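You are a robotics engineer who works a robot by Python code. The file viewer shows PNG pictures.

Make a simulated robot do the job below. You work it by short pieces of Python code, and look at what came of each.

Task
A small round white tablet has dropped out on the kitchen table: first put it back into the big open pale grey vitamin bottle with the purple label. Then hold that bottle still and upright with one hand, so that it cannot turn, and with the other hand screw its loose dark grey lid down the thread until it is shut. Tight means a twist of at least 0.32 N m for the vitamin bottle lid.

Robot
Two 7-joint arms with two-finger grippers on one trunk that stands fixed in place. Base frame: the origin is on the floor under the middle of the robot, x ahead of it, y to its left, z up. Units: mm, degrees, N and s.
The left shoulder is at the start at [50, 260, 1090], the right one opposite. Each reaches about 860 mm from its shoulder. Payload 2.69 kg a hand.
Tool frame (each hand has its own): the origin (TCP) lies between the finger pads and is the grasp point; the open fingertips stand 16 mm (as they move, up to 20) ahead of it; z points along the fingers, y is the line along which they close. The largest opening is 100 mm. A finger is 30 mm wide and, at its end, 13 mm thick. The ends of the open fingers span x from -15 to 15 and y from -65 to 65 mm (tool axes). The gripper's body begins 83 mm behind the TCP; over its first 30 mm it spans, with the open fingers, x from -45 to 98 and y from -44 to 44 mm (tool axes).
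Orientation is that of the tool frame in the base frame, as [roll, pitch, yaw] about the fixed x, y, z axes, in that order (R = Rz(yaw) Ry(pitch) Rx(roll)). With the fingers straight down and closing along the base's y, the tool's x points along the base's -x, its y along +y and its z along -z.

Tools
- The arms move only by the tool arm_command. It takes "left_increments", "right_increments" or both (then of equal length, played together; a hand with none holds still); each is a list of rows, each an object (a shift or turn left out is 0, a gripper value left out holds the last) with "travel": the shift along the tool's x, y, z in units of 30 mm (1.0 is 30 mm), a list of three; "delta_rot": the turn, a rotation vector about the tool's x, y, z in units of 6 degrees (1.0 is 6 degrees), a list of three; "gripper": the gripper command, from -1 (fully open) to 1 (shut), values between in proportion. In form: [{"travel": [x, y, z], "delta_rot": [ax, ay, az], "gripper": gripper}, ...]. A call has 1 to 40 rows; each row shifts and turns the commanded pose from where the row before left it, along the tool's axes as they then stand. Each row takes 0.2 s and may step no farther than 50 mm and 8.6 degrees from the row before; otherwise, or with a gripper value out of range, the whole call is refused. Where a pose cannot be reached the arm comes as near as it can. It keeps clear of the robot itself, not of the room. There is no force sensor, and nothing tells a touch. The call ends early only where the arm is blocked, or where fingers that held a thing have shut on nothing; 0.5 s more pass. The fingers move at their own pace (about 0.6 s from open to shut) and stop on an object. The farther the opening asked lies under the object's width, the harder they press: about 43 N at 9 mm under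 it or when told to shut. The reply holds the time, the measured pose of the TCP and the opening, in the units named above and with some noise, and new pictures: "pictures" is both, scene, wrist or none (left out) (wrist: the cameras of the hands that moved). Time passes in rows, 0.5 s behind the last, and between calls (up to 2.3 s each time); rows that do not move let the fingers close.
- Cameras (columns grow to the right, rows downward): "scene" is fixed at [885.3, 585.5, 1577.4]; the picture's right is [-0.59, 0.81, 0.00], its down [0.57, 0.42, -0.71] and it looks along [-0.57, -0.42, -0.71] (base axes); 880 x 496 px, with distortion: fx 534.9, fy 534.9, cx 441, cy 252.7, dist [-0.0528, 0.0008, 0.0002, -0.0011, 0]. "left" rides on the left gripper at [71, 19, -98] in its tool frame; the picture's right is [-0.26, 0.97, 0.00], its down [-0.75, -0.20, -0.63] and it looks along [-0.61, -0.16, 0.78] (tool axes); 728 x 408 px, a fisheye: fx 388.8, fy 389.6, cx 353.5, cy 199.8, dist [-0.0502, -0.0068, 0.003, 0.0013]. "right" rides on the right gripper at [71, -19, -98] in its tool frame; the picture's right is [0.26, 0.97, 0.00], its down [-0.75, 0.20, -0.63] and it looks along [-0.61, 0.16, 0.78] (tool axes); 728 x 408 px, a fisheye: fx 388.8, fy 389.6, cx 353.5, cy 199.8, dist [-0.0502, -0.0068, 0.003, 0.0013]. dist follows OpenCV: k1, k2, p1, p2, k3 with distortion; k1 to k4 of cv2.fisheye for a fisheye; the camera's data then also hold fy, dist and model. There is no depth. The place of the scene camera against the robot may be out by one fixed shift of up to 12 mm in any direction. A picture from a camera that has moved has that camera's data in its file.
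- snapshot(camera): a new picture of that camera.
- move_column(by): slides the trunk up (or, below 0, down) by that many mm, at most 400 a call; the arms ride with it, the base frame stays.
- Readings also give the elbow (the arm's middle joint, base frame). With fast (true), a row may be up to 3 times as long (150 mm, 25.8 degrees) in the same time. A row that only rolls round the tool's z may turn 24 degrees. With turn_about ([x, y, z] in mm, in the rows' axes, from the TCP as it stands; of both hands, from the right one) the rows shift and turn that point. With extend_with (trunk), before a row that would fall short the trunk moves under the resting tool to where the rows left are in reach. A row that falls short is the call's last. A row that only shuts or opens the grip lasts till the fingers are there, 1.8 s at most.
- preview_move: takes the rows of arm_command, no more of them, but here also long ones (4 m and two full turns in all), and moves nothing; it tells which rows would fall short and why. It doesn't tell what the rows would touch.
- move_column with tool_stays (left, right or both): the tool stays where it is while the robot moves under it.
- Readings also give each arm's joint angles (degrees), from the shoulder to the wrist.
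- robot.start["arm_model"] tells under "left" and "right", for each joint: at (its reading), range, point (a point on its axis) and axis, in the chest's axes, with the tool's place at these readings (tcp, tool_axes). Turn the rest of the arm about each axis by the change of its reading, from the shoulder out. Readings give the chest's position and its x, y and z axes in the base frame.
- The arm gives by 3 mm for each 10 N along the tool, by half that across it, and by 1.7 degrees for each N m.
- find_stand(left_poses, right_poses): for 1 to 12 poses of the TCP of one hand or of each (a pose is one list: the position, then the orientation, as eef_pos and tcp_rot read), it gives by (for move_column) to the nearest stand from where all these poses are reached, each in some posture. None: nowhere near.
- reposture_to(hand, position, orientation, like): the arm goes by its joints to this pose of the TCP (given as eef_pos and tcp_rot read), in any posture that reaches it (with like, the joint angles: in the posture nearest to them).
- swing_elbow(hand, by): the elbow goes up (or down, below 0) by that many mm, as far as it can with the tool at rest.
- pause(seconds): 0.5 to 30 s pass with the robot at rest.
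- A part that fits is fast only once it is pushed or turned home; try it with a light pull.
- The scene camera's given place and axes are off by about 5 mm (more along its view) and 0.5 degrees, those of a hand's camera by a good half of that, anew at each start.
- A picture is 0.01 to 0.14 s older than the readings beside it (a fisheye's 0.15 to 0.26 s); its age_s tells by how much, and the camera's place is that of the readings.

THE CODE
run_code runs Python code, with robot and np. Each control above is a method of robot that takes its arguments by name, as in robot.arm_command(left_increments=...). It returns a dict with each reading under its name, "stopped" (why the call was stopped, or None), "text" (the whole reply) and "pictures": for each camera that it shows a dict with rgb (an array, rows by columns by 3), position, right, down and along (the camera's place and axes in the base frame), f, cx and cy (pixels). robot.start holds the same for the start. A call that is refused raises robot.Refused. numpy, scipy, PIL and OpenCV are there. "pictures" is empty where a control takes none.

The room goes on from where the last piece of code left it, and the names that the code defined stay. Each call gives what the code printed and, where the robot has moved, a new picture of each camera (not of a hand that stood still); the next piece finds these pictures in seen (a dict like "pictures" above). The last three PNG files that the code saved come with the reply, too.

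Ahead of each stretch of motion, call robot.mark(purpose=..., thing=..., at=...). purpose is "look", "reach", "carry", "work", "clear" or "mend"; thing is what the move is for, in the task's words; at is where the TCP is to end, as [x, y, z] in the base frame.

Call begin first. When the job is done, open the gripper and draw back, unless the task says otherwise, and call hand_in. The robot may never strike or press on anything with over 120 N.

Request:
begin()

```text
The code runs in /workdir/runs/start0.
time: 0.0
left_eef_pos: [409.4, 470.4, 1200.3]
left_tcp_rot: [-179.9, 0.0, -180.0]
left_grip_width: 100.1
left_joint angles: [-10.5, 129.9, 27.3, 80.7, 128.1, -106.5, 10.0]
left_elbow: [104.9, 506.9, 1302.3]
right_eef_pos: [442.7, -43.5, 1230.7]
right_tcp_rot: [179.9, 0.0, 180.0]
right_grip_width: 100.1
right_joint angles: [126.8, 9.8, -82.4, 66.5, -59.6, 115.2, -113.9]
right_elbow: [312.5, -296.6, 1289.6]
trunk travel left (down, up): [-148.0, 174.0]
chest position: [0.4, 0.1, 1090.1]
chest axes: [[1.0, 0.0, 0.0], [0.0, 1.0, 0.0], [0.0, 0.0, 1.0]]
at 0 s; pictures: scene, right, left
```

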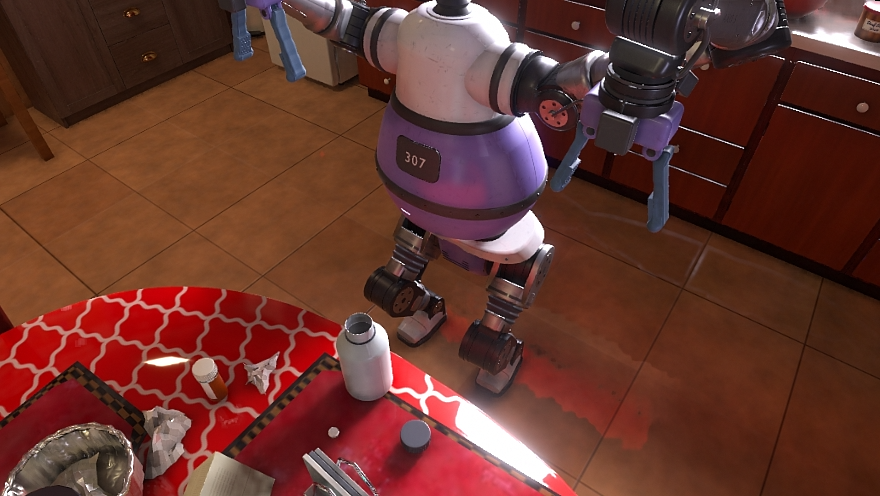

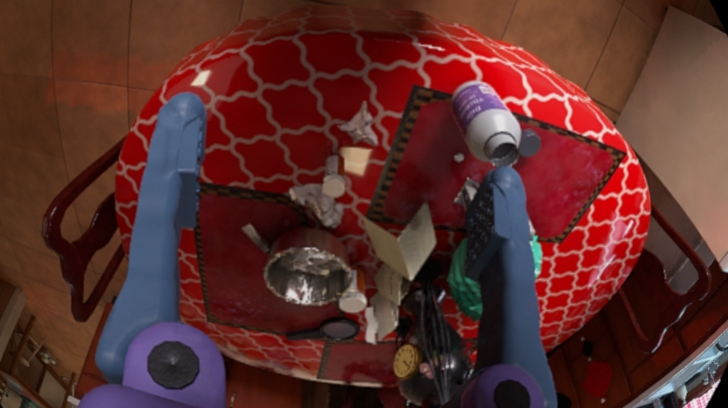

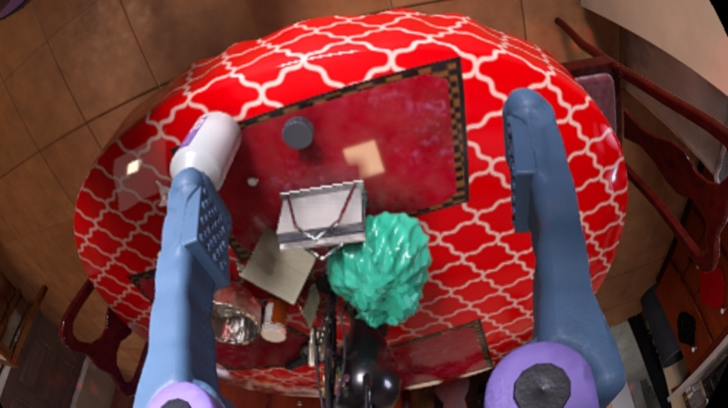

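```python
import cv2, json
from PIL import Image
S=robot.start
print(S.keys())
for k,v in S.items():
    if k not in('pictures','text'): print(k,v)
for c,p in S['pictures'].items():
    print(c,{k:v for k,v in p.items() if k!='rgb'})
def crop(p,box,s,name):
    im=Image.fromarray(p['rgb'] if isinstance(p,dict) else p).crop(box)
    im=im.resize((im.width*s,im.height*s),Image.BICUBIC); im.save(name)
P=S['pictures']
crop(P['scene'],(280,290,480,496),5,'a.png')
crop(P['left'],(150,80,400,280),5,'b.png')
crop(P['right'],(400,60,600,230),5,'c.png')
```

```text
dict_keys(['stopped', 'text', 'time', 'left_eef_pos', 'left_tcp_rot', 'left_grip_width', 'left_joint angles', 'left_elbow', 'right_eef_pos', 'right_tcp_rot', 'right_grip_width', 'right_joint angles', 'right_elbow', 'trunk travel left (down, up)', 'chest position', 'chest axes', 'pictures', 'arm_model'])
stopped None
time 0.0
left_eef_pos [409.4, 470.4, 1200.3]
left_tcp_rot [-179.9, 0.0, -180.0]
left_grip_width 100.1
left_joint angles [-10.5, 129.9, 27.3, 80.7, 128.1, -106.5, 10.0]
left_elbow [104.9, 506.9, 1302.3]
right_eef_pos [442.7, -43.5, 1230.7]
right_tcp_rot [179.9, 0.0, 180.0]
right_grip_width 100.1
right_joint angles [126.8, 9.8, -82.4, 66.5, -59.6, 115.2, -113.9]
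right_elbow [312.5, -296.6, 1289.6]
trunk travel left (down, up) [-148.0, 174.0]
chest position [0.4, 0.1, 1090.1]
chest axes [[1.0, 0.0, 0.0], [0.0, 1.0, 0.0], [0.0, 0.0, 1.0]]
arm_model {'left': {'at': [-10.54, 129.89, 27.34, 80.71, 128.14, -106.46, 10.01], 'range': [[-66.0, 170.0], [-23.0, 147.0], [-147.0, 147.0], [2.0, 144.0], [-164.0, 164.0], [-115.0, 115.0], [-172.0, 172.0]], 'point': [[50.0, 191.4, 0.0], [50.0, 260.0, 0.0], [61.6, 336.0, 62.4], [107.5, 507.3, 211.7], [203.5, 506.4, 252.6], [409.0, 470.1, 314.2], [409.0, 470.1, 259.2]], 'axis': [[0.0, -1.0, 0.0], [0.9831, 0.0, -0.1829], [-0.1173, -0.7673, -0.6304], [0.3268, 0.5696, -0.7541], [-0.9444, 0.1667, -0.2833], [-0.1738, -0.9848, -0.0003], [-0.0001, -0.0002, 1.0]], 'slides': [False, False, False, False, False, False, False], 'tcp': [409.0, 470.1, 109.2], 'tool_axes': [[-1.0, 0.0, -0.0001], [0.0, 1.0, 0.0002], [0.0001, 0.0002, -1.0]]}, 'right': {'at': [126.81, 9.82, -82.42, 66.46, -59.56, 115.16, -113.92], 'range': [[-66.0, 170.0], [-23.0, 147.0], [-147.0, 147.0], [2.0, 144.0], [-164.0, 164.0], [-115.0, 115.0], [-172.0, 172.0]], 'point': [[50.0, -191.4, 0.0], [50.0, -260.0, 0.0], [128.1, -276.9, 58.4], [311.5, -296.7, 199.0], [363.0, -223.0, 251.7], [442.9, -42.9, 344.3], [442.9, -42.9, 289.3]], 'axis': [[0.0, -1.0, 0.0], [0.5991, 0.0, -0.8006], [0.7889, -0.1706, 0.5904], [-0.6119, -0.1299, 0.7802], [0.3668, 0.8273, 0.4255], [-0.9142, 0.4053, -0.0001], [0.0002, 0.0002, -1.0]], 'slides': [False, False, False, False, False, False, False], 'tcp': [442.9, -42.9, 139.3], 'tool_axes': [[-1.0, -0.0002, -0.0002], [-0.0002, 1.0, 0.0002], [0.0002, 0.0002, -1.0]]}}
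scene {'position': array([ 885.3,  585.5, 1577.4]), 'right': array([-0.5903,  0.8072,  0.    ]), 'down': array([ 0.5719,  0.4183, -0.7056]), 'along': array([-0.5696, -0.4165, -0.7086]), 'f': 534.9, 'cx': 441.0, 'cy': 252.7, 'fy': 534.9, 'dist': array([-0.0528,  0.0008,  0.0002, -0.0011,  0.    ]), 'model': 'radial', 'age_s': 0.134}
right {'position': array([ 372.8,  -63. , 1327.1]), 'right': array([-2.578e-01,  9.662e-01,  6.000e-04]), 'down': array([0.7506, 0.1999, 0.6298]), 'along': array([ 0.6084,  0.1629, -0.7768]), 'f': 388.8, 'cx': 353.5, 'cy': 199.8, 'fy': 389.6, 'dist': array([-0.0502, -0.0068,  0.003 ,  0.0013]), 'model': 'fisheye', 'age_s': 0.171}
left {'position': array([ 338.6,  488.3, 1297.9]), 'right': array([2.569e-01, 9.665e-01, 3.000e-04]), 'down': array([ 0.7511, -0.1998,  0.6292]), 'along': array([ 0.6082, -0.1614, -0.7772]), 'f': 388.8, 'cx': 353.5, 'cy': 199.8, 'fy': 389.6, 'dist': array([-0.0502, -0.0068,  0.003 ,  0.0013]), 'model': 'fisheye', 'age_s': 0.222}
at 0 s; pictures: a.png, b.png, c.png
```

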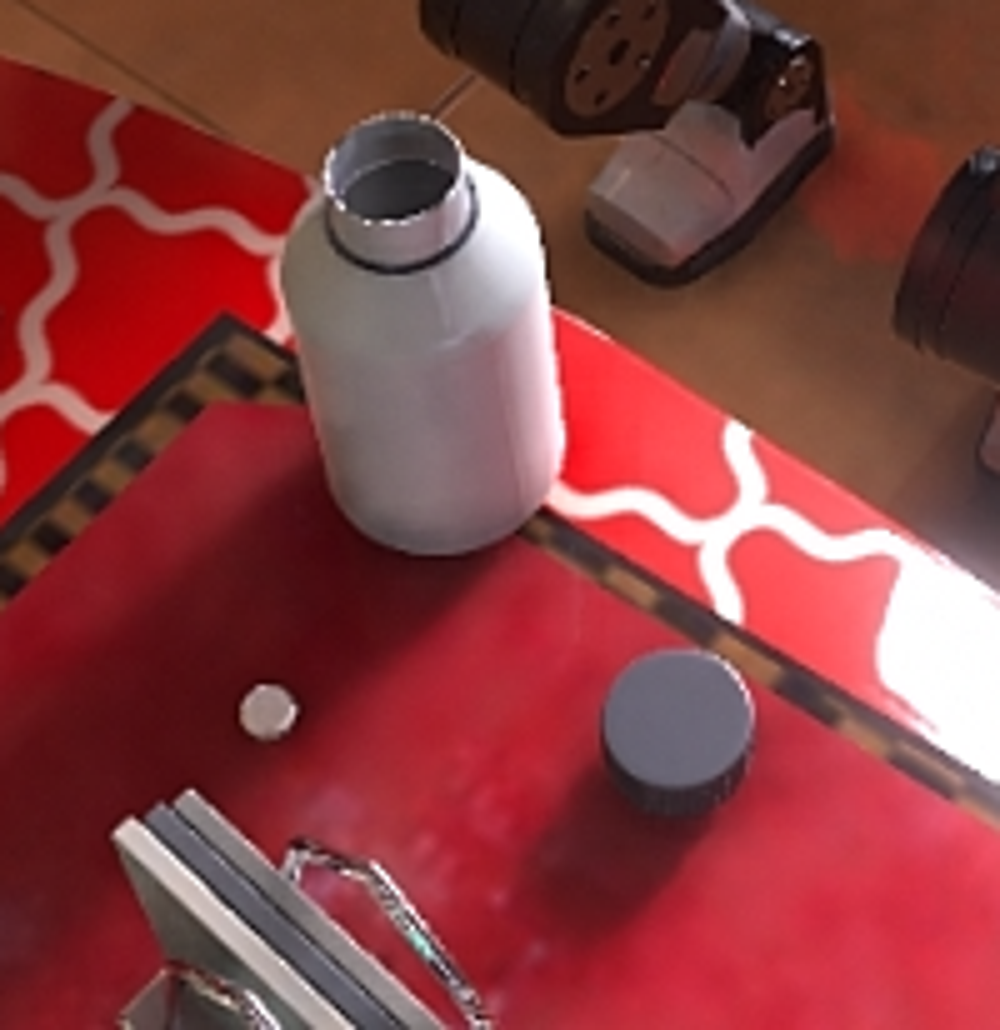

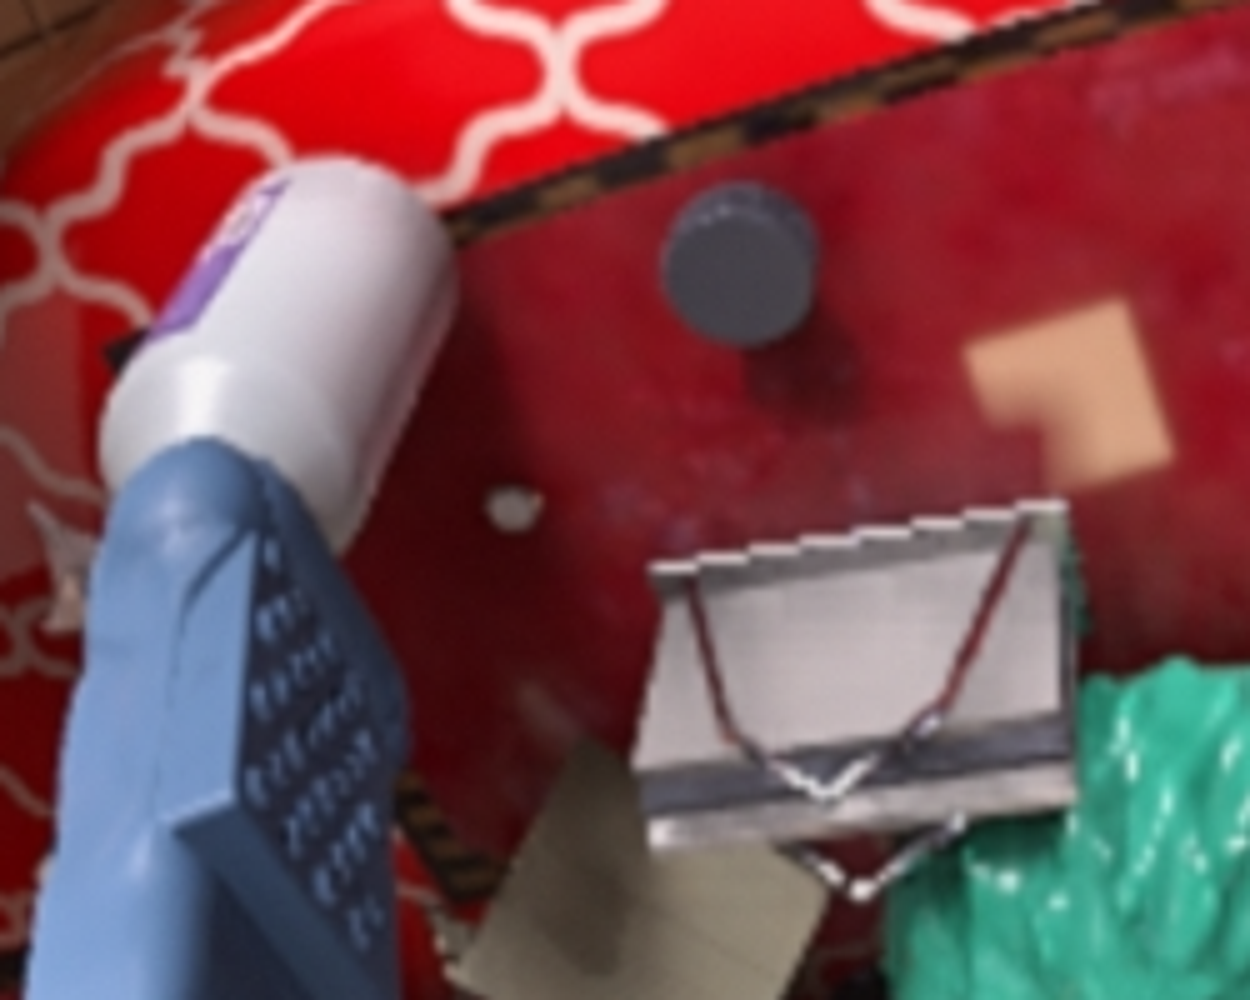

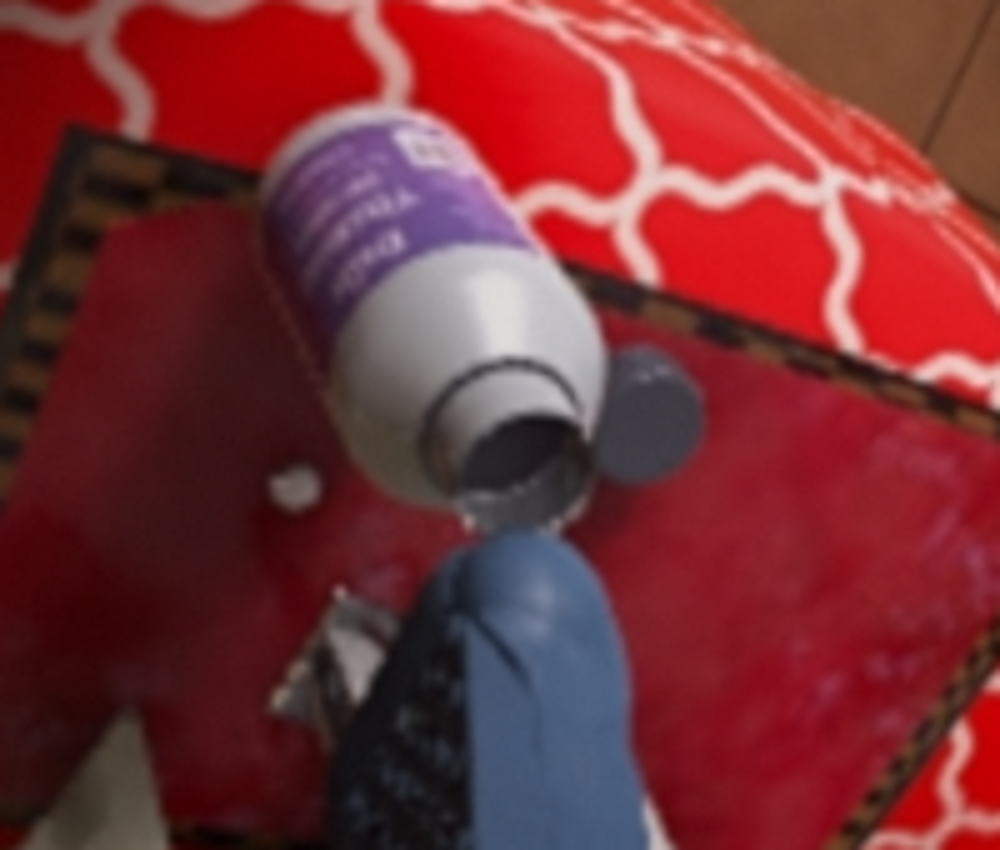

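```python
from scipy.spatial.transform import Rotation as Rot, Slerp
from scipy.optimize import least_squares
np.set_printoptions(precision=2,suppress=True,linewidth=160)
def Kof(p): return np.array([[p['f'],0,p['cx']],[0,p.get('fy',p['f']),p['cy']],[0,0,1.]])
def Rof(p):
    M=np.array([p['right'],p['down'],p['along']],float).T
    u,s,v=np.linalg.svd(M); return u@v
def ray(p,uv):
    a=np.array(uv,float).reshape(-1,1,2)
    if p['model']=='fisheye': n=cv2.fisheye.undistortPoints(a,Kof(p),np.array(p['dist']))
    else: n=cv2.undistortPoints(a,Kof(p),np.array(p['dist']))
    n=n.reshape(-1,2); d=np.c_[n,np.ones(len(n))]@Rof(p).T
    d/=np.linalg.norm(d,axis=1)[:,None]
    return d[0] if np.ndim(uv)==1 else d
def proj(p,X):
    Xc=(np.array(X,float).reshape(-1,3)-p['position'])@Rof(p)
    if p['model']=='fisheye': uv,_=cv2.fisheye.projectPoints(Xc.reshape(-1,1,3),np.zeros(3),np.zeros(3),Kof(p),np.array(p['dist']))
    else: uv,_=cv2.projectPoints(Xc.reshape(-1,1,3),np.zeros(3),np.zeros(3),Kof(p),np.array(p['dist']))
    uv=uv.reshape(-1,2)
    return uv[0] if np.ndim(X)==1 else uv
def tri(obs):
    A=np.zeros((3,3));b=np.zeros(3)
    for p,uv in obs:
        d=ray(p,uv);M=np.eye(3)-np.outer(d,d);A+=M;b+=M@p['position']
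    X=np.linalg.solve(A,b)
    return X,[round(float(np.linalg.norm(np.cross(X-p['position'],ray(p,uv)))),1) for p,uv in obs]
def onz(p,uv,z):
    d=ray(p,uv); 
    if d.ndim==1: return p['position']+d*(z-p['position'][2])/d[2]
    return p['position']+d*((z-p['position'][2])/d[:,2])[:,None]
def uc(box,s,x,y): return (box[0]+(x+.5)/s-.5, box[1]+(y+.5)/s-.5)
sc,L0,R0=P['scene'],P['left'],P['right']
a=lambda x,y:(sc,uc((280,290),5,x,y)); b=lambda x,y:(L0,uc((150,80),5,x,y)); c=lambda x,y:(R0,uc((400,60),5,x,y))
print('tablet',tri([a(268,711),b(513,509),c(295,489)]), tri([b(513,509),c(295,489)]))
print('lid top',tri([a(678,718),b(738,279),c(645,428)]),tri([b(738,279),c(645,428)]))
print('mouth',tri([a(395,168),c(524,476)]))
print('mat corner',tri([a(226,311),c(70,124),b(104,350)]))
print('mat corner2',tri([(L0,(461,57)),(R0,(627,152))]))
print('napkin corner',tri([a(113,833),b(652,850)]),tri([a(190,790),b(636,765)]))
```

```text
tablet (array([669.52, 211.97, 766.02]), [4.8, 5.6, 4.0]) (array([676.3 , 213.11, 756.59]), [0.6, 0.6])
lid top (array([598.86, 323.8 , 779.24]), [5.5, 5.6, 5.5]) (array([605.62, 326.25, 768.65]), [1.0, 1.0])
mouth (array([561.36, 190.42, 928.34]), [2.9, 2.9])
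mat corner (array([565.22,  89.18, 762.1 ]), [4.8, 3.3, 5.4])
mat corner2 (array([547.92, 602.05, 741.01]), [0.7, 0.7])
napkin corner (array([745.  , 252.79, 869.32]), [4.4, 4.4]) (array([720.39, 254.7 , 855.02]), [4.8, 4.8])
at 0 s; pictures: none, as the robot has not moved
```

```python
crop(sc,(520,0,800,250),4,'a.png')
def topview(p,z,x0,x1,y0,y1,res):
    xs=np.arange(x0,x1,res);ys=np.arange(y0,y1,res)
    X,Y=np.meshgrid(xs,ys,indexing='ij')
    uv=proj(p,np.c_[X.ravel(),Y.ravel(),np.full(X.size,z)]).astype(np.float32)
    return cv2.remap(p['rgb'],uv[:,0].reshape(X.shape),uv[:,1].reshape(X.shape),cv2.INTER_CUBIC)
def grid(im,x0,x1,y0,y1,res,step=50):
    im=im.copy()
    for x in range(int(np.ceil(x0/step)*step),int(x1),step):
        r=int((x-x0)/res); cv2.line(im,(0,r),(im.shape[1],r),(0,255,255),1); cv2.putText(im,str(x),(2,r-2),0,.4,(255,255,0))
    for y in range(int(np.ceil(y0/step)*step),int(y1),step):
        r=int((y-y0)/res); cv2.line(im,(r,0),(r,im.shape[0]),(0,255,255),1); cv2.putText(im,str(y),(r+2,12),0,.4,(255,255,0))
    return im
B=(400,900,-200,600,1)
ims=[grid(topview(p,750,*B),*B,100) for p in (sc,L0,R0)]
Image.fromarray(np.vstack(ims)).save('b.png')
crop(sc,(180,0,420,120),4,'c.png')
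```

```text
at 0 s; pictures: a.png, b.png, c.png
```

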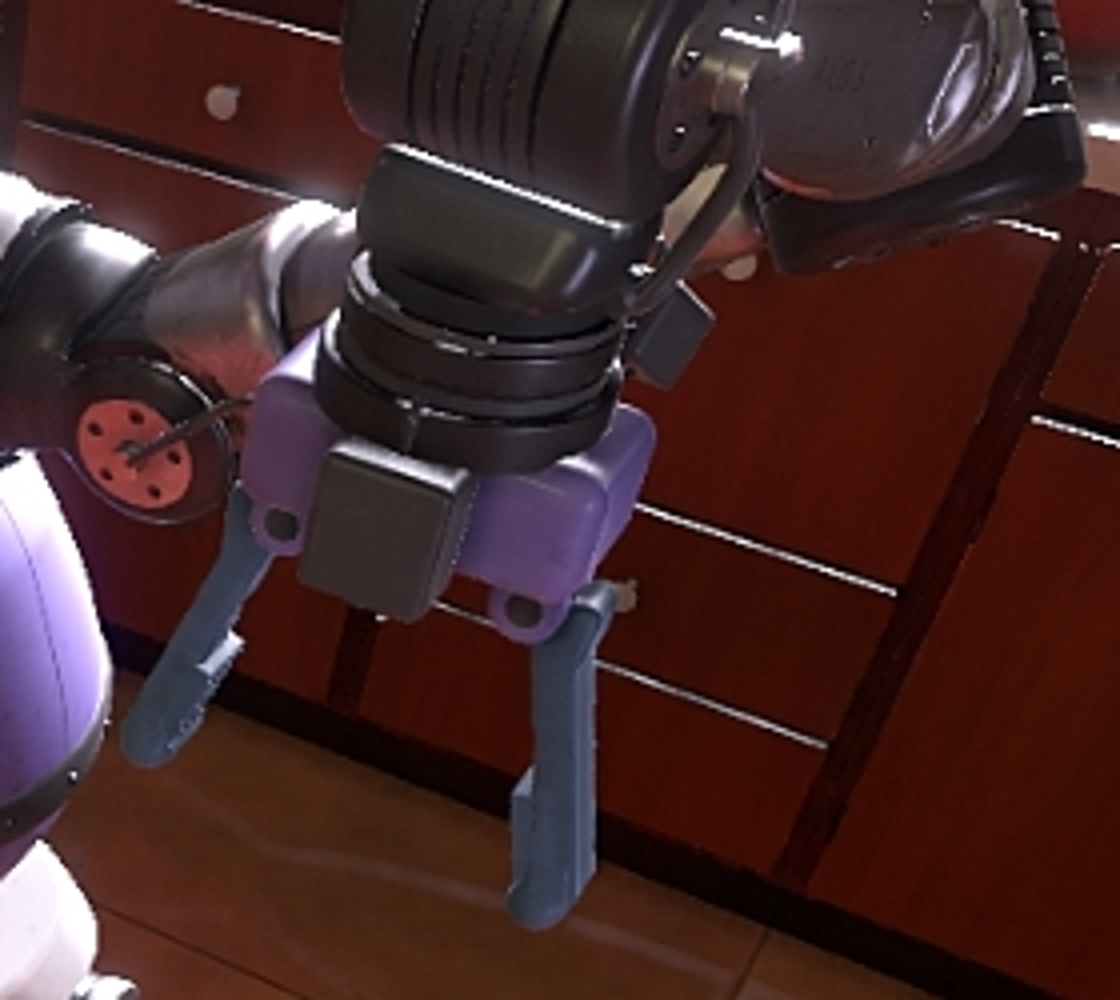

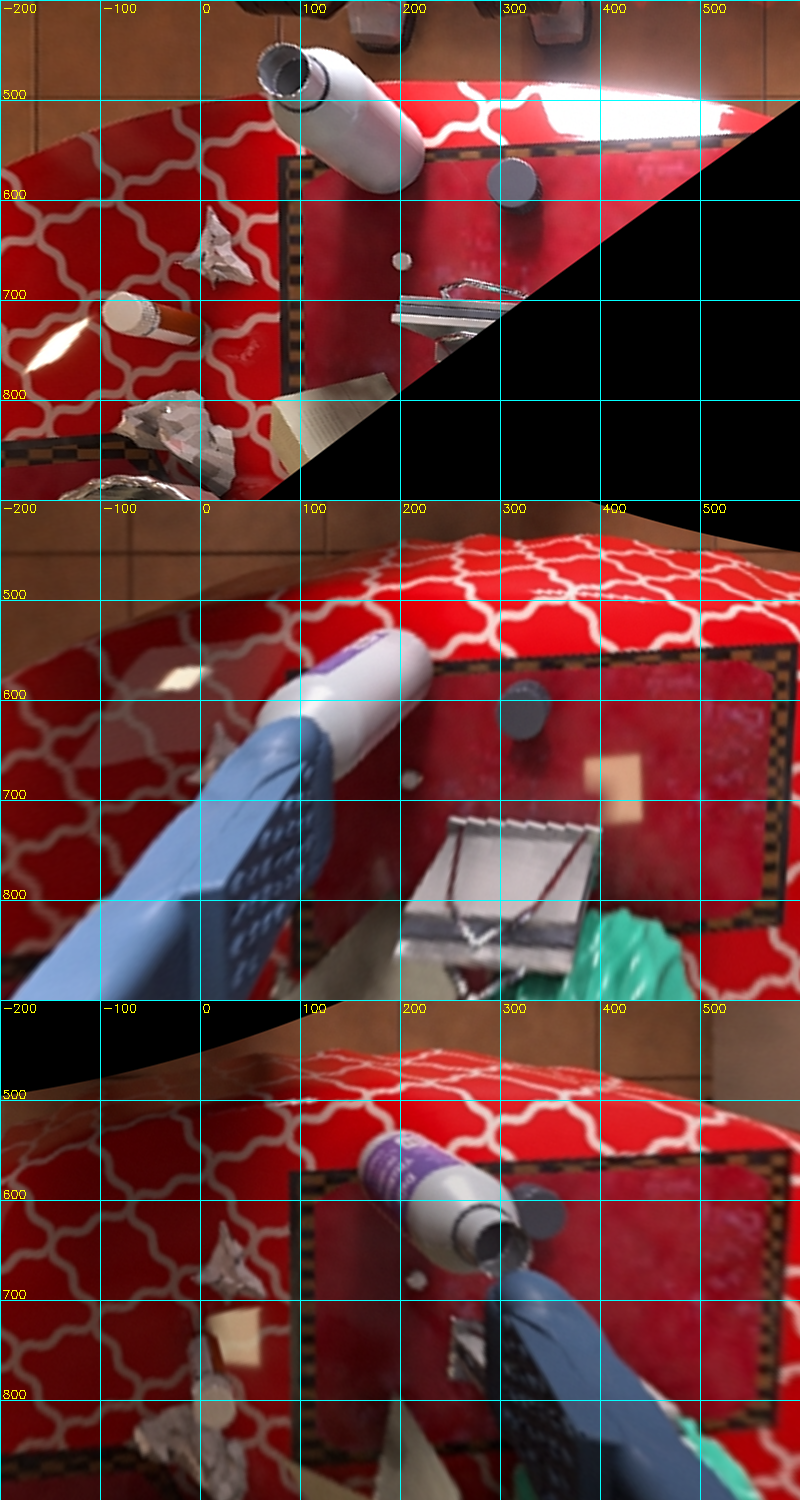

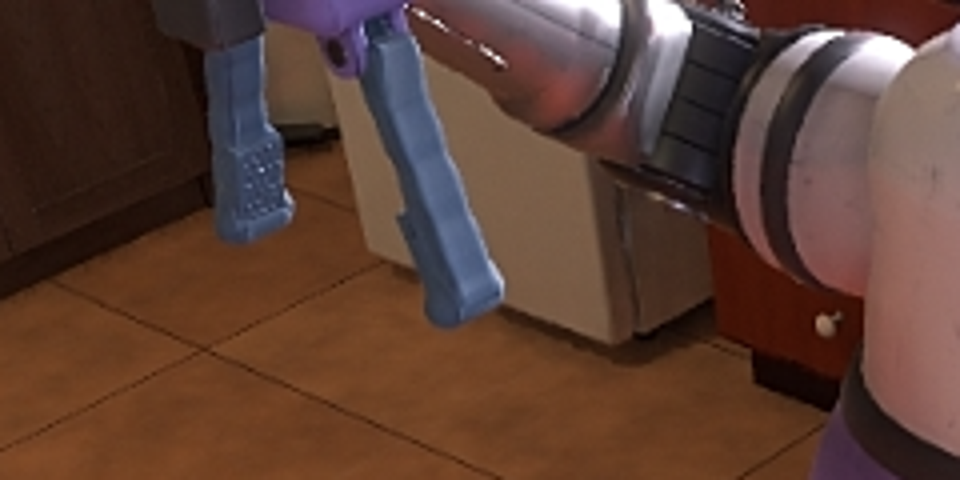

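```python
def RR(rpy): return Rot.from_euler('xyz',rpy,degrees=True).as_matrix()
def toolview(p,pos,R,x,y0=-80,y1=80,z0=-110,z1=40,res=0.2):
    zs=np.arange(z0,z1,res);ys=np.arange(y0,y1,res)
    Z,Y=np.meshgrid(zs,ys,indexing='ij')
    W=np.c_[np.full(Z.size,x),Y.ravel(),Z.ravel()]@R.T+pos
    uv=proj(p,W).astype(np.float32)
    im=cv2.remap(p['rgb'],uv[:,0].reshape(Z.shape),uv[:,1].reshape(Z.shape),cv2.INTER_CUBIC)
    g=grid(im,z0,z1,y0,y1,res,10)
    return cv2.addWeighted(im,.7,g,.3,0)
Image.fromarray(toolview(L0,np.array(S['left_eef_pos']),RR(S['left_tcp_rot']),15)).save('a.png')
Image.fromarray(toolview(R0,np.array(S['right_eef_pos']),RR(S['right_tcp_rot']),15)).save('b.png')
Image.fromarray(toolview(sc,np.array(S['left_eef_pos']),RR(S['left_tcp_rot']),-15,y0=-100,y1=100,z0=-160)).save('c.png')
```

```text
at 0 s; pictures: a.png, b.png, c.png
```

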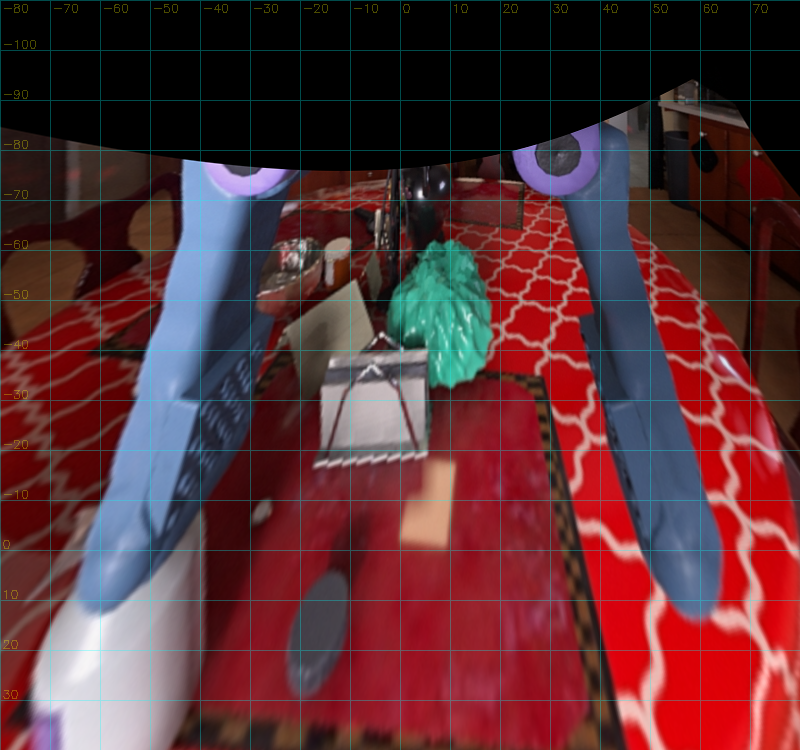

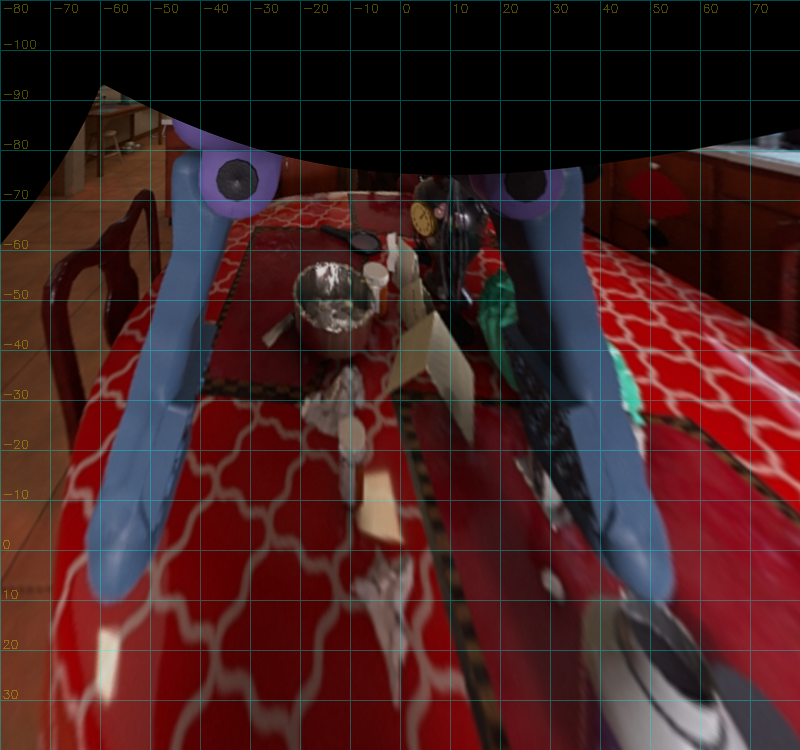

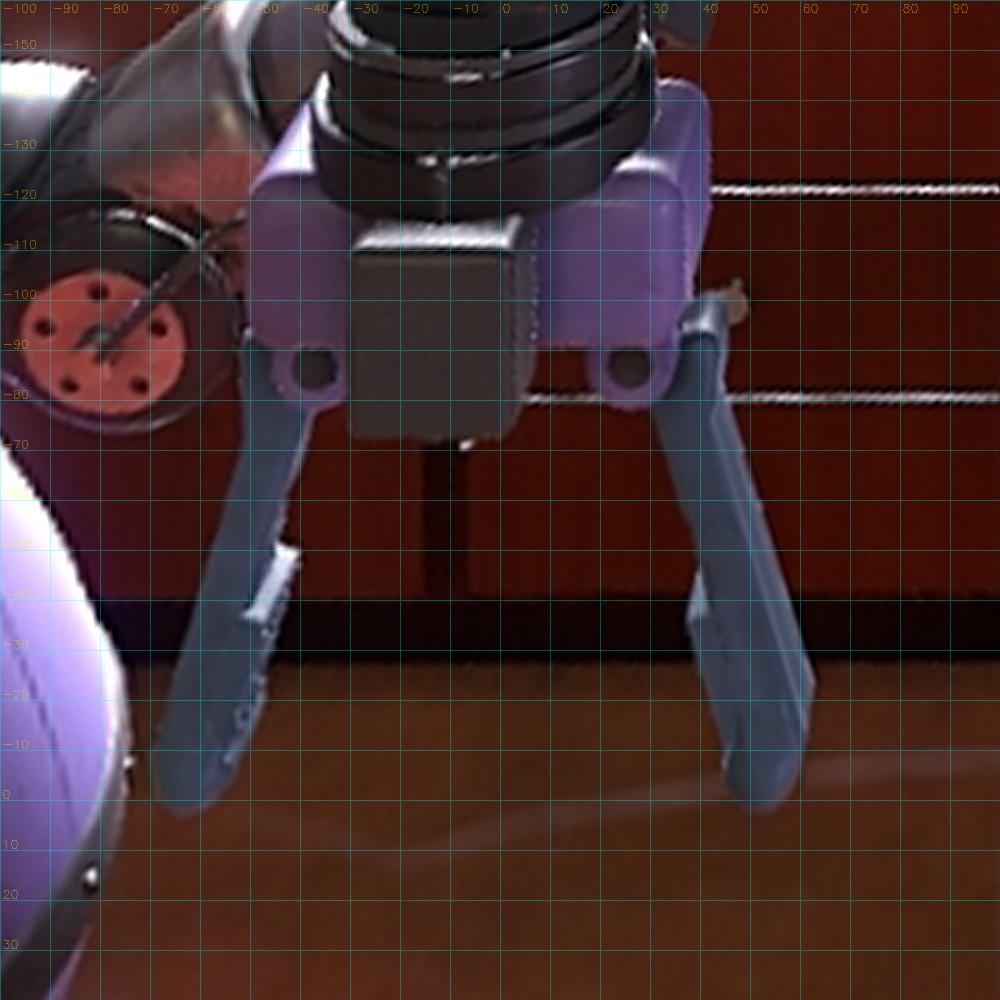

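```python
def snap(cam,n=6):
    rs=[robot.snapshot(camera=cam) for _ in range(n)]
    ps=[r['pictures'][cam] for r in rs]
    p=dict(ps[-1]); p['rgb']=np.mean([q['rgb'].astype(float) for q in ps],0).round().astype(np.uint8)
    for k in('position','right','down','along'): p[k]=np.mean([q[k] for q in ps],0)
    p['_r']=rs
    return p
sc=snap('scene');L0=snap('left');R0=snap('right')
print(L0['_r'][0]['text'],L0['_r'][0].keys())
print([r['pictures']['left']['position'] for r in L0['_r']])
B=(480,860,-300,620,0.6)
Image.fromarray(topview(sc,762,*B)).save('a.png')
Image.fromarray(topview(L0,750,*B)).save('b.png')
Image.fromarray(topview(R0,750,*B)).save('c.png')
```

```text
taken dict_keys(['stopped', 'text', 'taken', 'pictures'])
[array([ 338.6,  488.3, 1297.9]), array([ 338.6,  488.3, 1297.9]), array([ 338.6,  488.3, 1297.9]), array([ 338.6,  488.3, 1297.9]), array([ 338.6,  488.3, 1297.9]), array([ 338.6,  488.3, 1297.9])]
at 0 s; pictures: a.png, b.png, c.png
```

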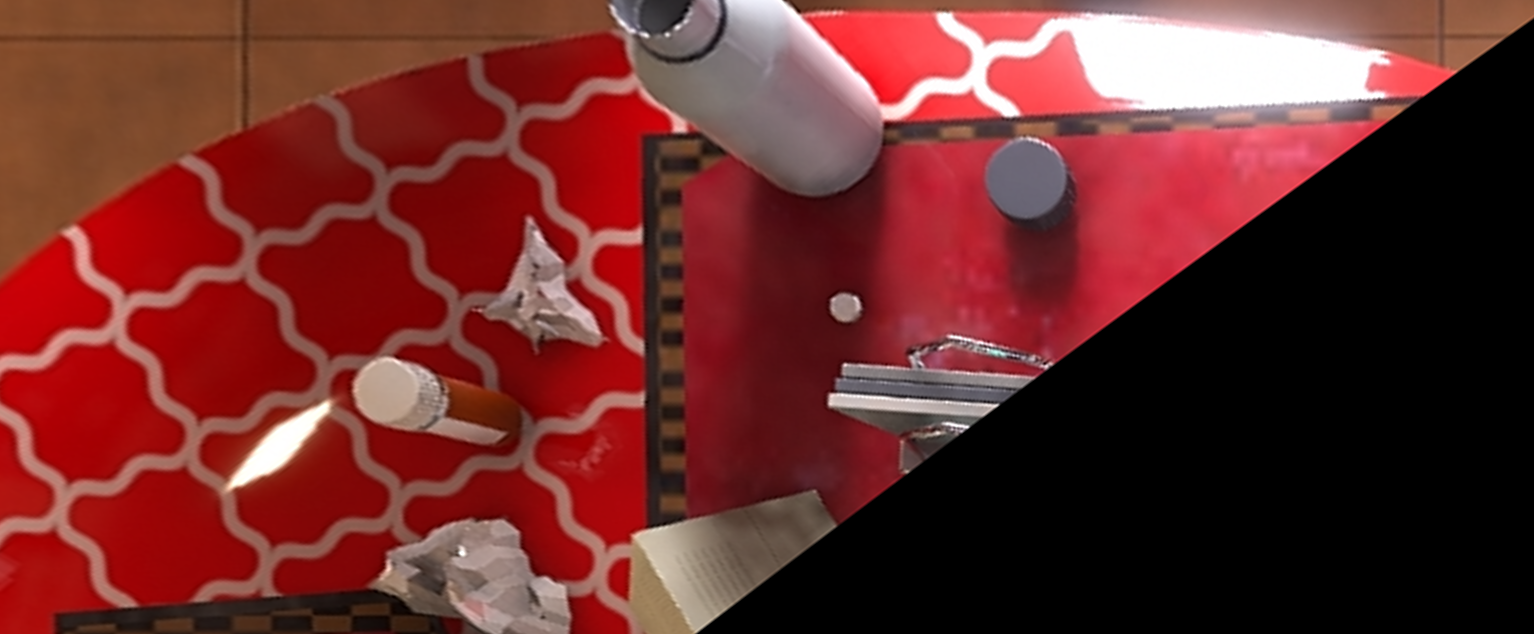

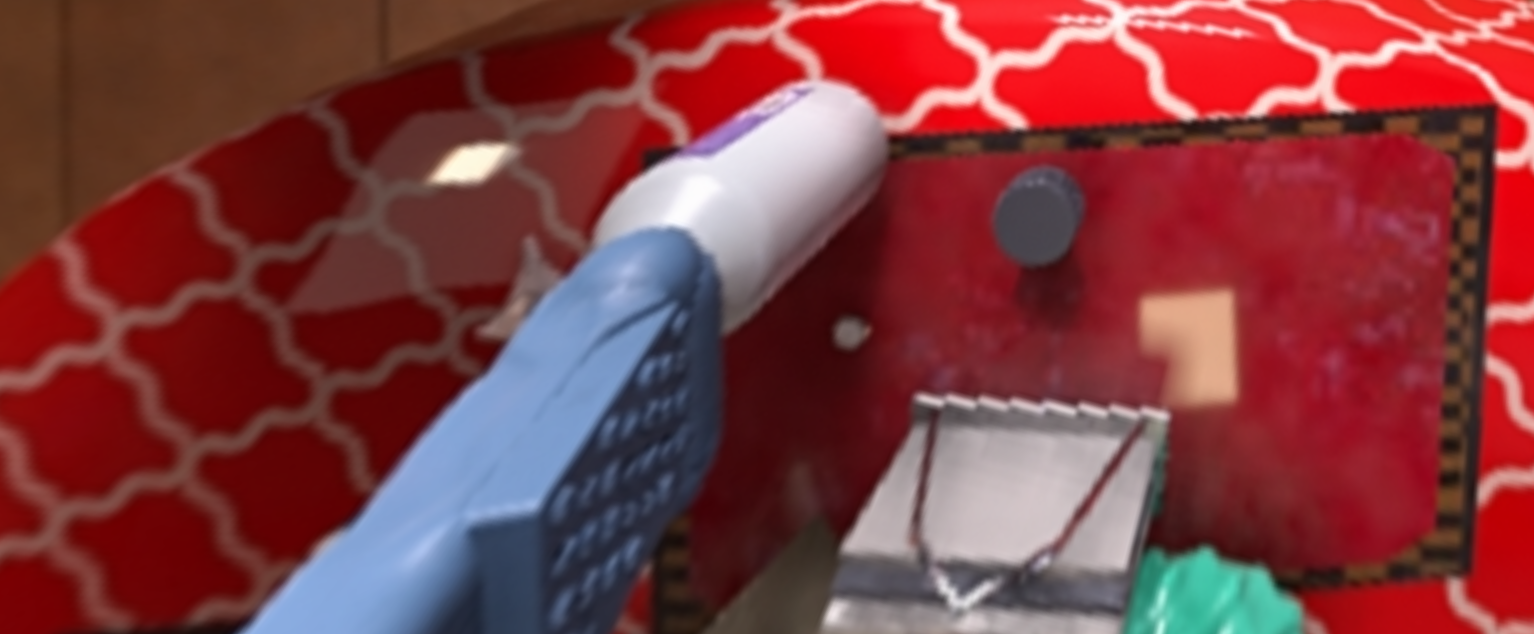

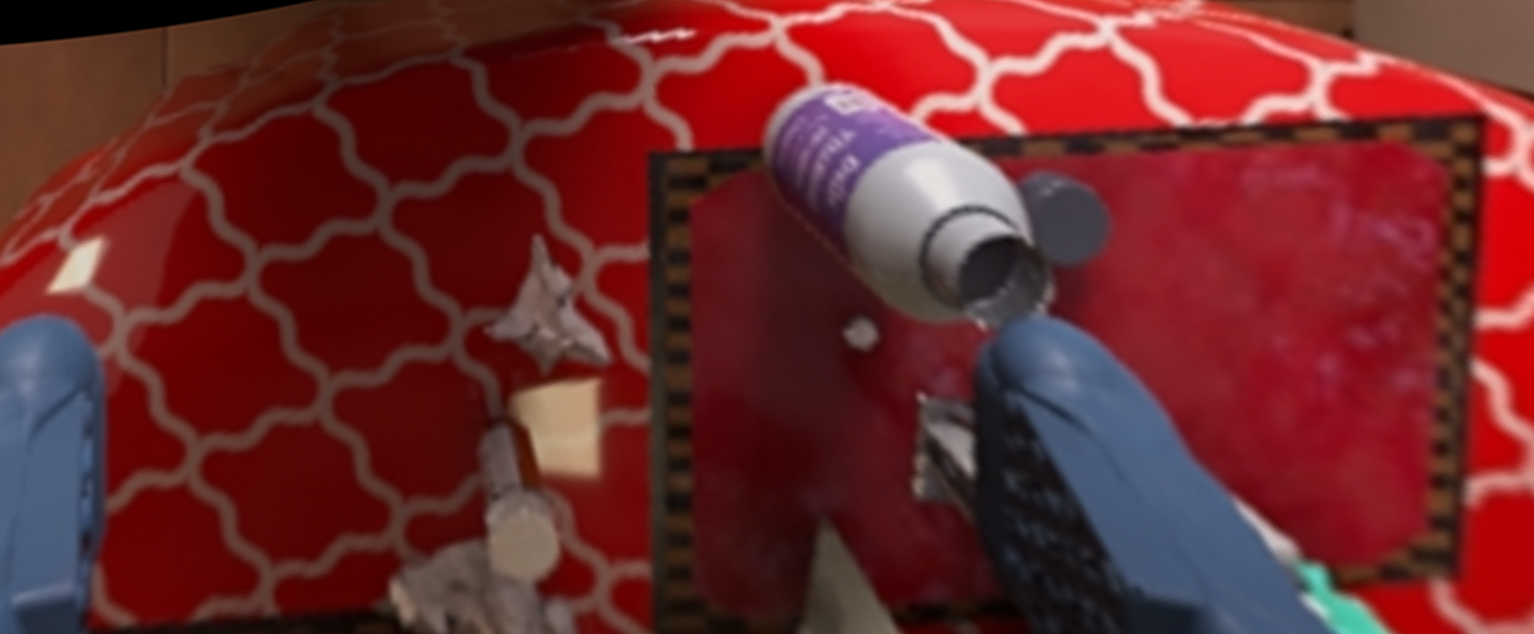

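```python
def tv(p,z,B,col,row): return proj(p,[B[0]+row*B[4],B[2]+col*B[4],z])
views={'s0':('scene',sc),'l0':('left',L0),'r0':('right',R0)}
OBS=[]
ds=dict(J1=(511,132),J2=(380,193),J3=(250,254),J4=(121,318),J5=(325,381),J6=(193,445),J7=(61,508),J8=(397,511),J9=(266,573),J10=(978,69),J11=(585,253),J12=(456,319),J13=(603,568),M1=(643,135),tab=(845,307),lid=(1026,179))
dl=dict(J2=(375,206),J3=(243,271),J4=(112,338),J5=(318,404),J6=(185,469),J7=(52,535),J10=(987,74),J12=(450,339),M1=(642,151),tab=(850,333),lid=(1034,225),J14=(641,80),J15=(1327,80),M2=(1497,104),M3=(1472,574))
dr=dict(J1=(516,149),J2=(383,212),J3=(252,273),J4=(122,334),J5=(326,397),J6=(195,459),J8=(398,522),J9=(267,583),J10=(986,86),J11=(590,274),J12=(458,336),J13=(604,585),M1=(649,153),tab=(861,333),lid=(1068,225),J14=(648,89),J15=(1321,88),M2=(1486,114),M3=(1461,577))
for v,d,z in(('s0',ds,762),('l0',dl,750),('r0',dr,750)):
    for k,(cc,rr) in d.items(): OBS.append((v,k,tv(views[v][1],z,B,cc,rr),0.6))
OBS+=[('s0','mouth',np.array(uc((280,290),5,395,168)),.6),('r0','mouth',np.array(uc((400,60),5,525,478)),.8),
('s0','nap1',np.array(uc((280,290),5,190,790)),1),('l0','nap1',np.array(uc((150,80),5,640,745)),2),
('s0','wire',tv(sc,762,B,950,340),1),('l0','wire',tv(L0,750,B,960,604),1)]
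def corr(p,e):
    R=Rof(p); R2=R@Rot.from_rotvec(np.radians(e[3:])).as_matrix()
    q=dict(p); q['position']=p['position']+R@e[:3]; q['right'],q['down'],q['along']=R2.T; return q
cams=['scene','left','right']
def BA(verbose=True):
    names=sorted({o[1] for o in OBS}); names=[n for n in names if sum(o[1]==n for o in OBS)>1]
    X0=[tri([(views[o[0]][1],o[2]) for o in OBS if o[1]==n])[0] for n in names]
    vs=list(views)
    def un(x): return {c:x[6*i:6*i+6] for i,c in enumerate(cams)},x[18],x[19],dict(zip(names,x[20:20+3*len(names)].reshape(-1,3))),dict(zip(vs,x[20+3*len(names):].reshape(-1,6)))
    def f(x):
        E,zt,zm,X,V=un(x); r=[]
        for v,(c,p) in views.items():
            oo=[o for o in OBS if o[0]==v and o[1] in X]
            if oo: r+=list(((proj(corr(p,E[c]+V[v]),np.array([X[o[1]] for o in oo]))-np.array([o[2] for o in oo]))/np.array([o[3] for o in oo])[:,None]).ravel())
        for v,(c,p) in views.items(): r+=list(V[v]/np.array([.4,.4,.4,.06,.06,.06])*(20 if c=='scene' else 1))
        for n in names:
            if n[0]=='J': r.append((X[n][2]-zt)/.2)
            if n[0]=='M': r.append((X[n][2]-zm)/.3)
        r.append((zm-zt-2)/1.5)
        r+=list(E['scene']/[8,8,9,.35,.35,.35])
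        for c in('left','right'): r+=list(E[c]/[2,2,3,.2,.2,.2])
        return np.array(r)
    s=least_squares(f,np.r_[np.zeros(18),750,752,np.ravel(X0),np.zeros(6*len(vs))],loss='soft_l1',f_scale=2)
    sd=np.sqrt(np.diag(np.linalg.inv(s.jac.T@s.jac)))
    E,zt,zm,X,V=un(s.x); sE,szt,szm,sX,_=un(sd)
    if verbose:
        print('cost',s.cost,len(s.fun)-len(s.x),'zt',zt,szt,'zm',zm,szm)
        for c in cams: print(c,E[c],sE[c])
        for n in names:
            if n[0] not in 'JM': print(n,X[n],sX[n])
    return E,zt,zm,X,V
E,zt,zm,X,V=BA()
AM=S['arm_model']
def FK(h,q,chest=np.array([0,0,1090.])):
    m=AM[h];R=np.eye(3);t=np.zeros(3);pts=[];axs=[]
    for i in range(7):
        p=np.array(m['point'][i]);a=np.array(m['axis'][i]);a/=np.linalg.norm(a)
        pts.append(R@p+t+chest);axs.append(R@a)
        Ri=Rot.from_rotvec(a*np.radians(q[i]-m['at'][i])).as_matrix()
        t=t+R@(p-Ri@p);R=R@Ri
    return R@np.array(m['tcp'])+t+chest,R@np.array(m['tool_axes']).T,np.array(pts),np.array(axs)
scc=corr(sc,E['scene'])
im=cv2.resize(sc['rgb'][0:250,500:850],None,fx=4,fy=4,interpolation=cv2.INTER_CUBIC)
_,_,pts,axs=FK('left',S['left_joint angles'])
def poly(im,p,W,box,s,col=(0,255,0),closed=False):
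    uv=(proj(p,np.array(W))-np.array(box[:2])+.5)*s-.5
    cv2.polylines(im,[np.round(uv*16).astype(np.int32)],closed,col,1,cv2.LINE_AA,4)
def circ(c,r,n=(0,0,1),N=72):
    n=np.array(n,float);u=np.cross(n,[.3,.9,.1]);u/=np.linalg.norm(u);v=np.cross(n,u);t=np.linspace(0,2*np.pi,N)
    return np.array(c)+r*(np.outer(np.cos(t),u)+np.outer(np.sin(t),v))
poly(im,scc,list(pts)+[S['left_eef_pos']],(500,0),4)
for d in(60,110,160,220): poly(im,scc,circ(pts[5]+axs[4]*d,45,axs[4]),(500,0),4,(255,255,0))
Image.fromarray(im).save('a.png')
Image.fromarray(toolview(corr(L0,E['left']),np.array(S['left_eef_pos']),RR(S['left_tcp_rot']),15)).save('b.png')
Image.fromarray(toolview(scc,np.array(S['left_eef_pos']),RR(S['left_tcp_rot']),-15,y0=-100,y1=100,z0=-160)).save('c.png')
```

```text
cost 23.40032095094244 60 zt 752.3665601137608 4.426335692915341 zm 753.9343143098137 4.505376858705801
scene [ 3.26  7.66 -5.32 -0.21 -0.19 -0.04] [3.91 4.92 5.25 0.25 0.23 0.17]
left [-0.42  0.3   5.63 -0.02 -0.05  0.16] [1.91 1.8  3.58 0.16 0.16 0.15]
right [ 0.7  -0.21 -6.18 -0.14  0.11 -0.2 ] [1.99 1.79 3.59 0.16 0.16 0.15]
lid [602.97 328.07 775.1 ] [2.97 2.12 4.33]
mouth [566.13 197.31 921.07] [2.82 2.06 3.67]
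nap1 [725.94 251.45 838.11] [3.56 3.26 5.87]
tab [674.09 215.28 759.78] [3.19 2.14 4.4 ]
wire [722.8  325.08 879.89] [3.41 2.44 4.21]
at 0 s; pictures: a.png, b.png, c.png
```

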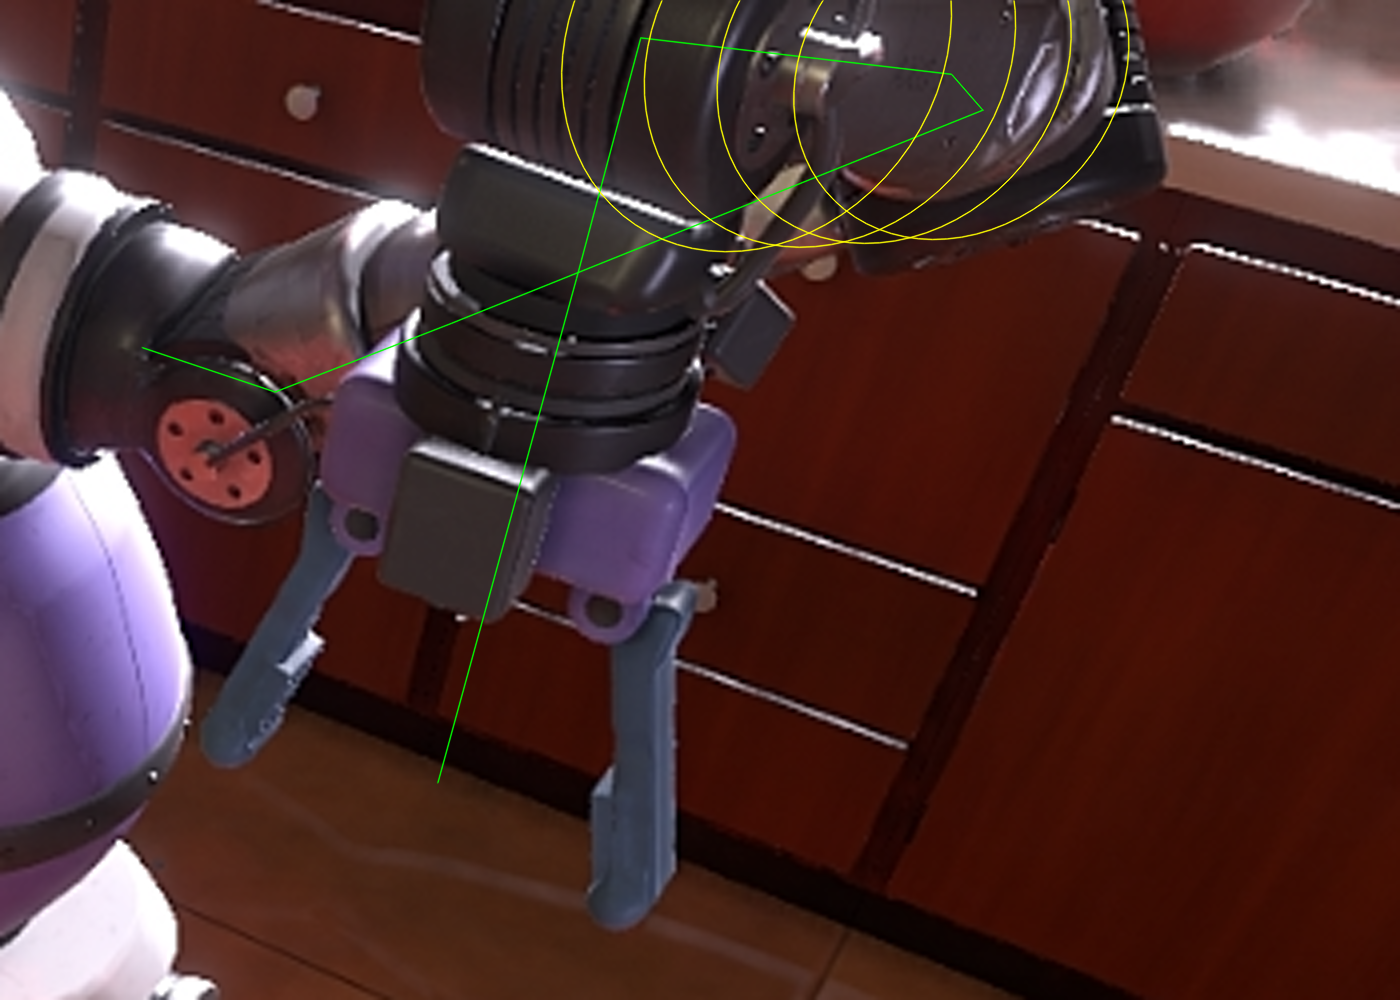

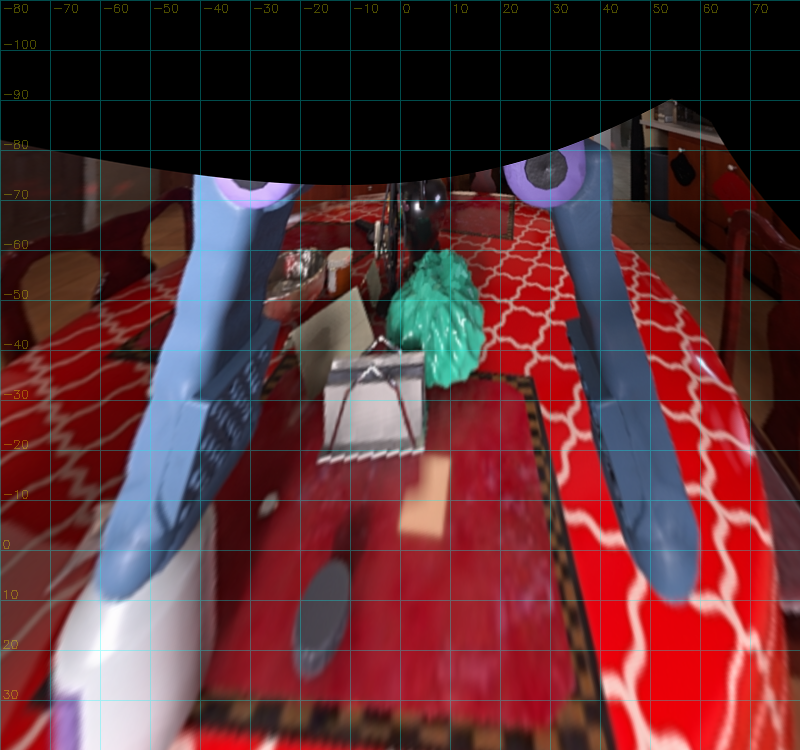

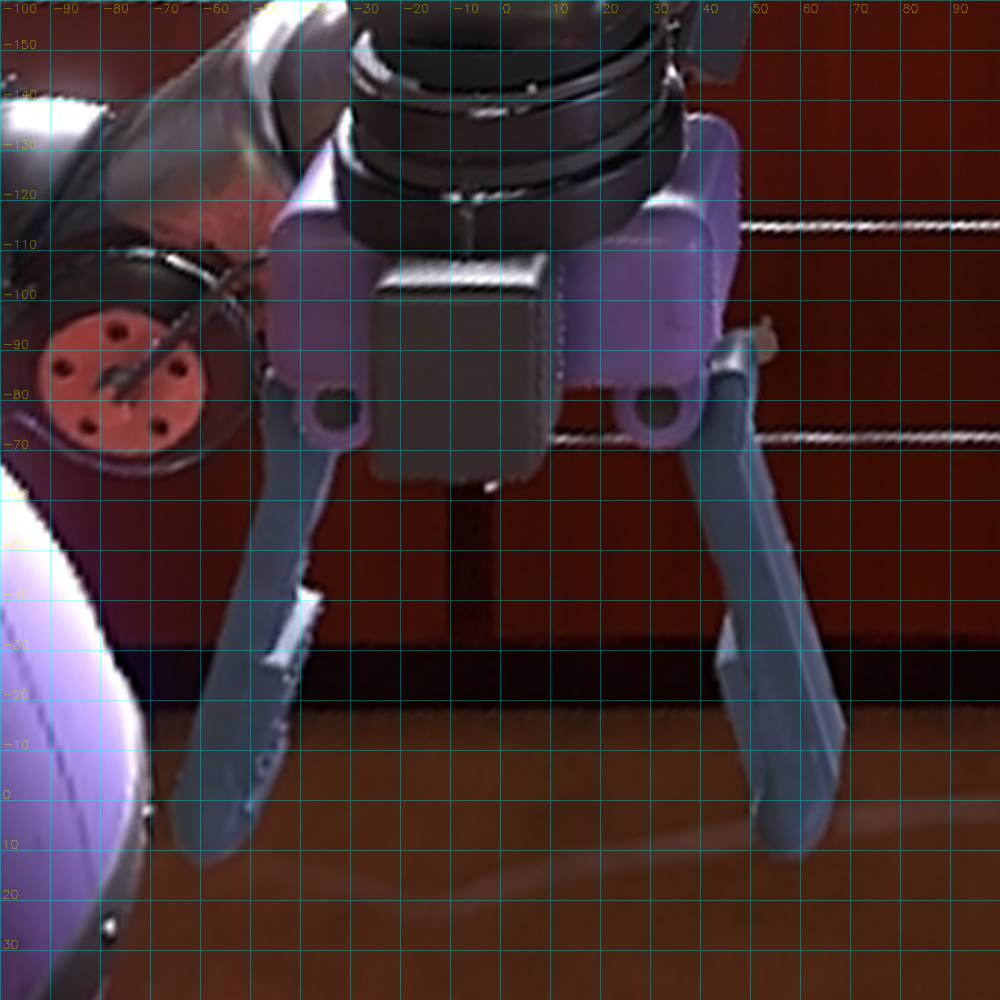

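```python
def crop2(p,boxes,s,name,gain=1):
    ims=[cv2.resize(p['rgb'][b[1]:b[3],b[0]:b[2]],None,fx=s,fy=s,interpolation=cv2.INTER_CUBIC) for b in boxes]
    Image.fromarray(np.clip(np.hstack(ims)*float(gain),0,255).astype(np.uint8)).save(name)
crop2(L0,[(120,80,260,408),(470,80,630,408)],4,'a.png',1.2)
crop2(R0,[(90,80,240,408),(440,80,570,408)],4,'b.png',1.6)
```

```text
at 0 s; pictures: a.png, b.png
```

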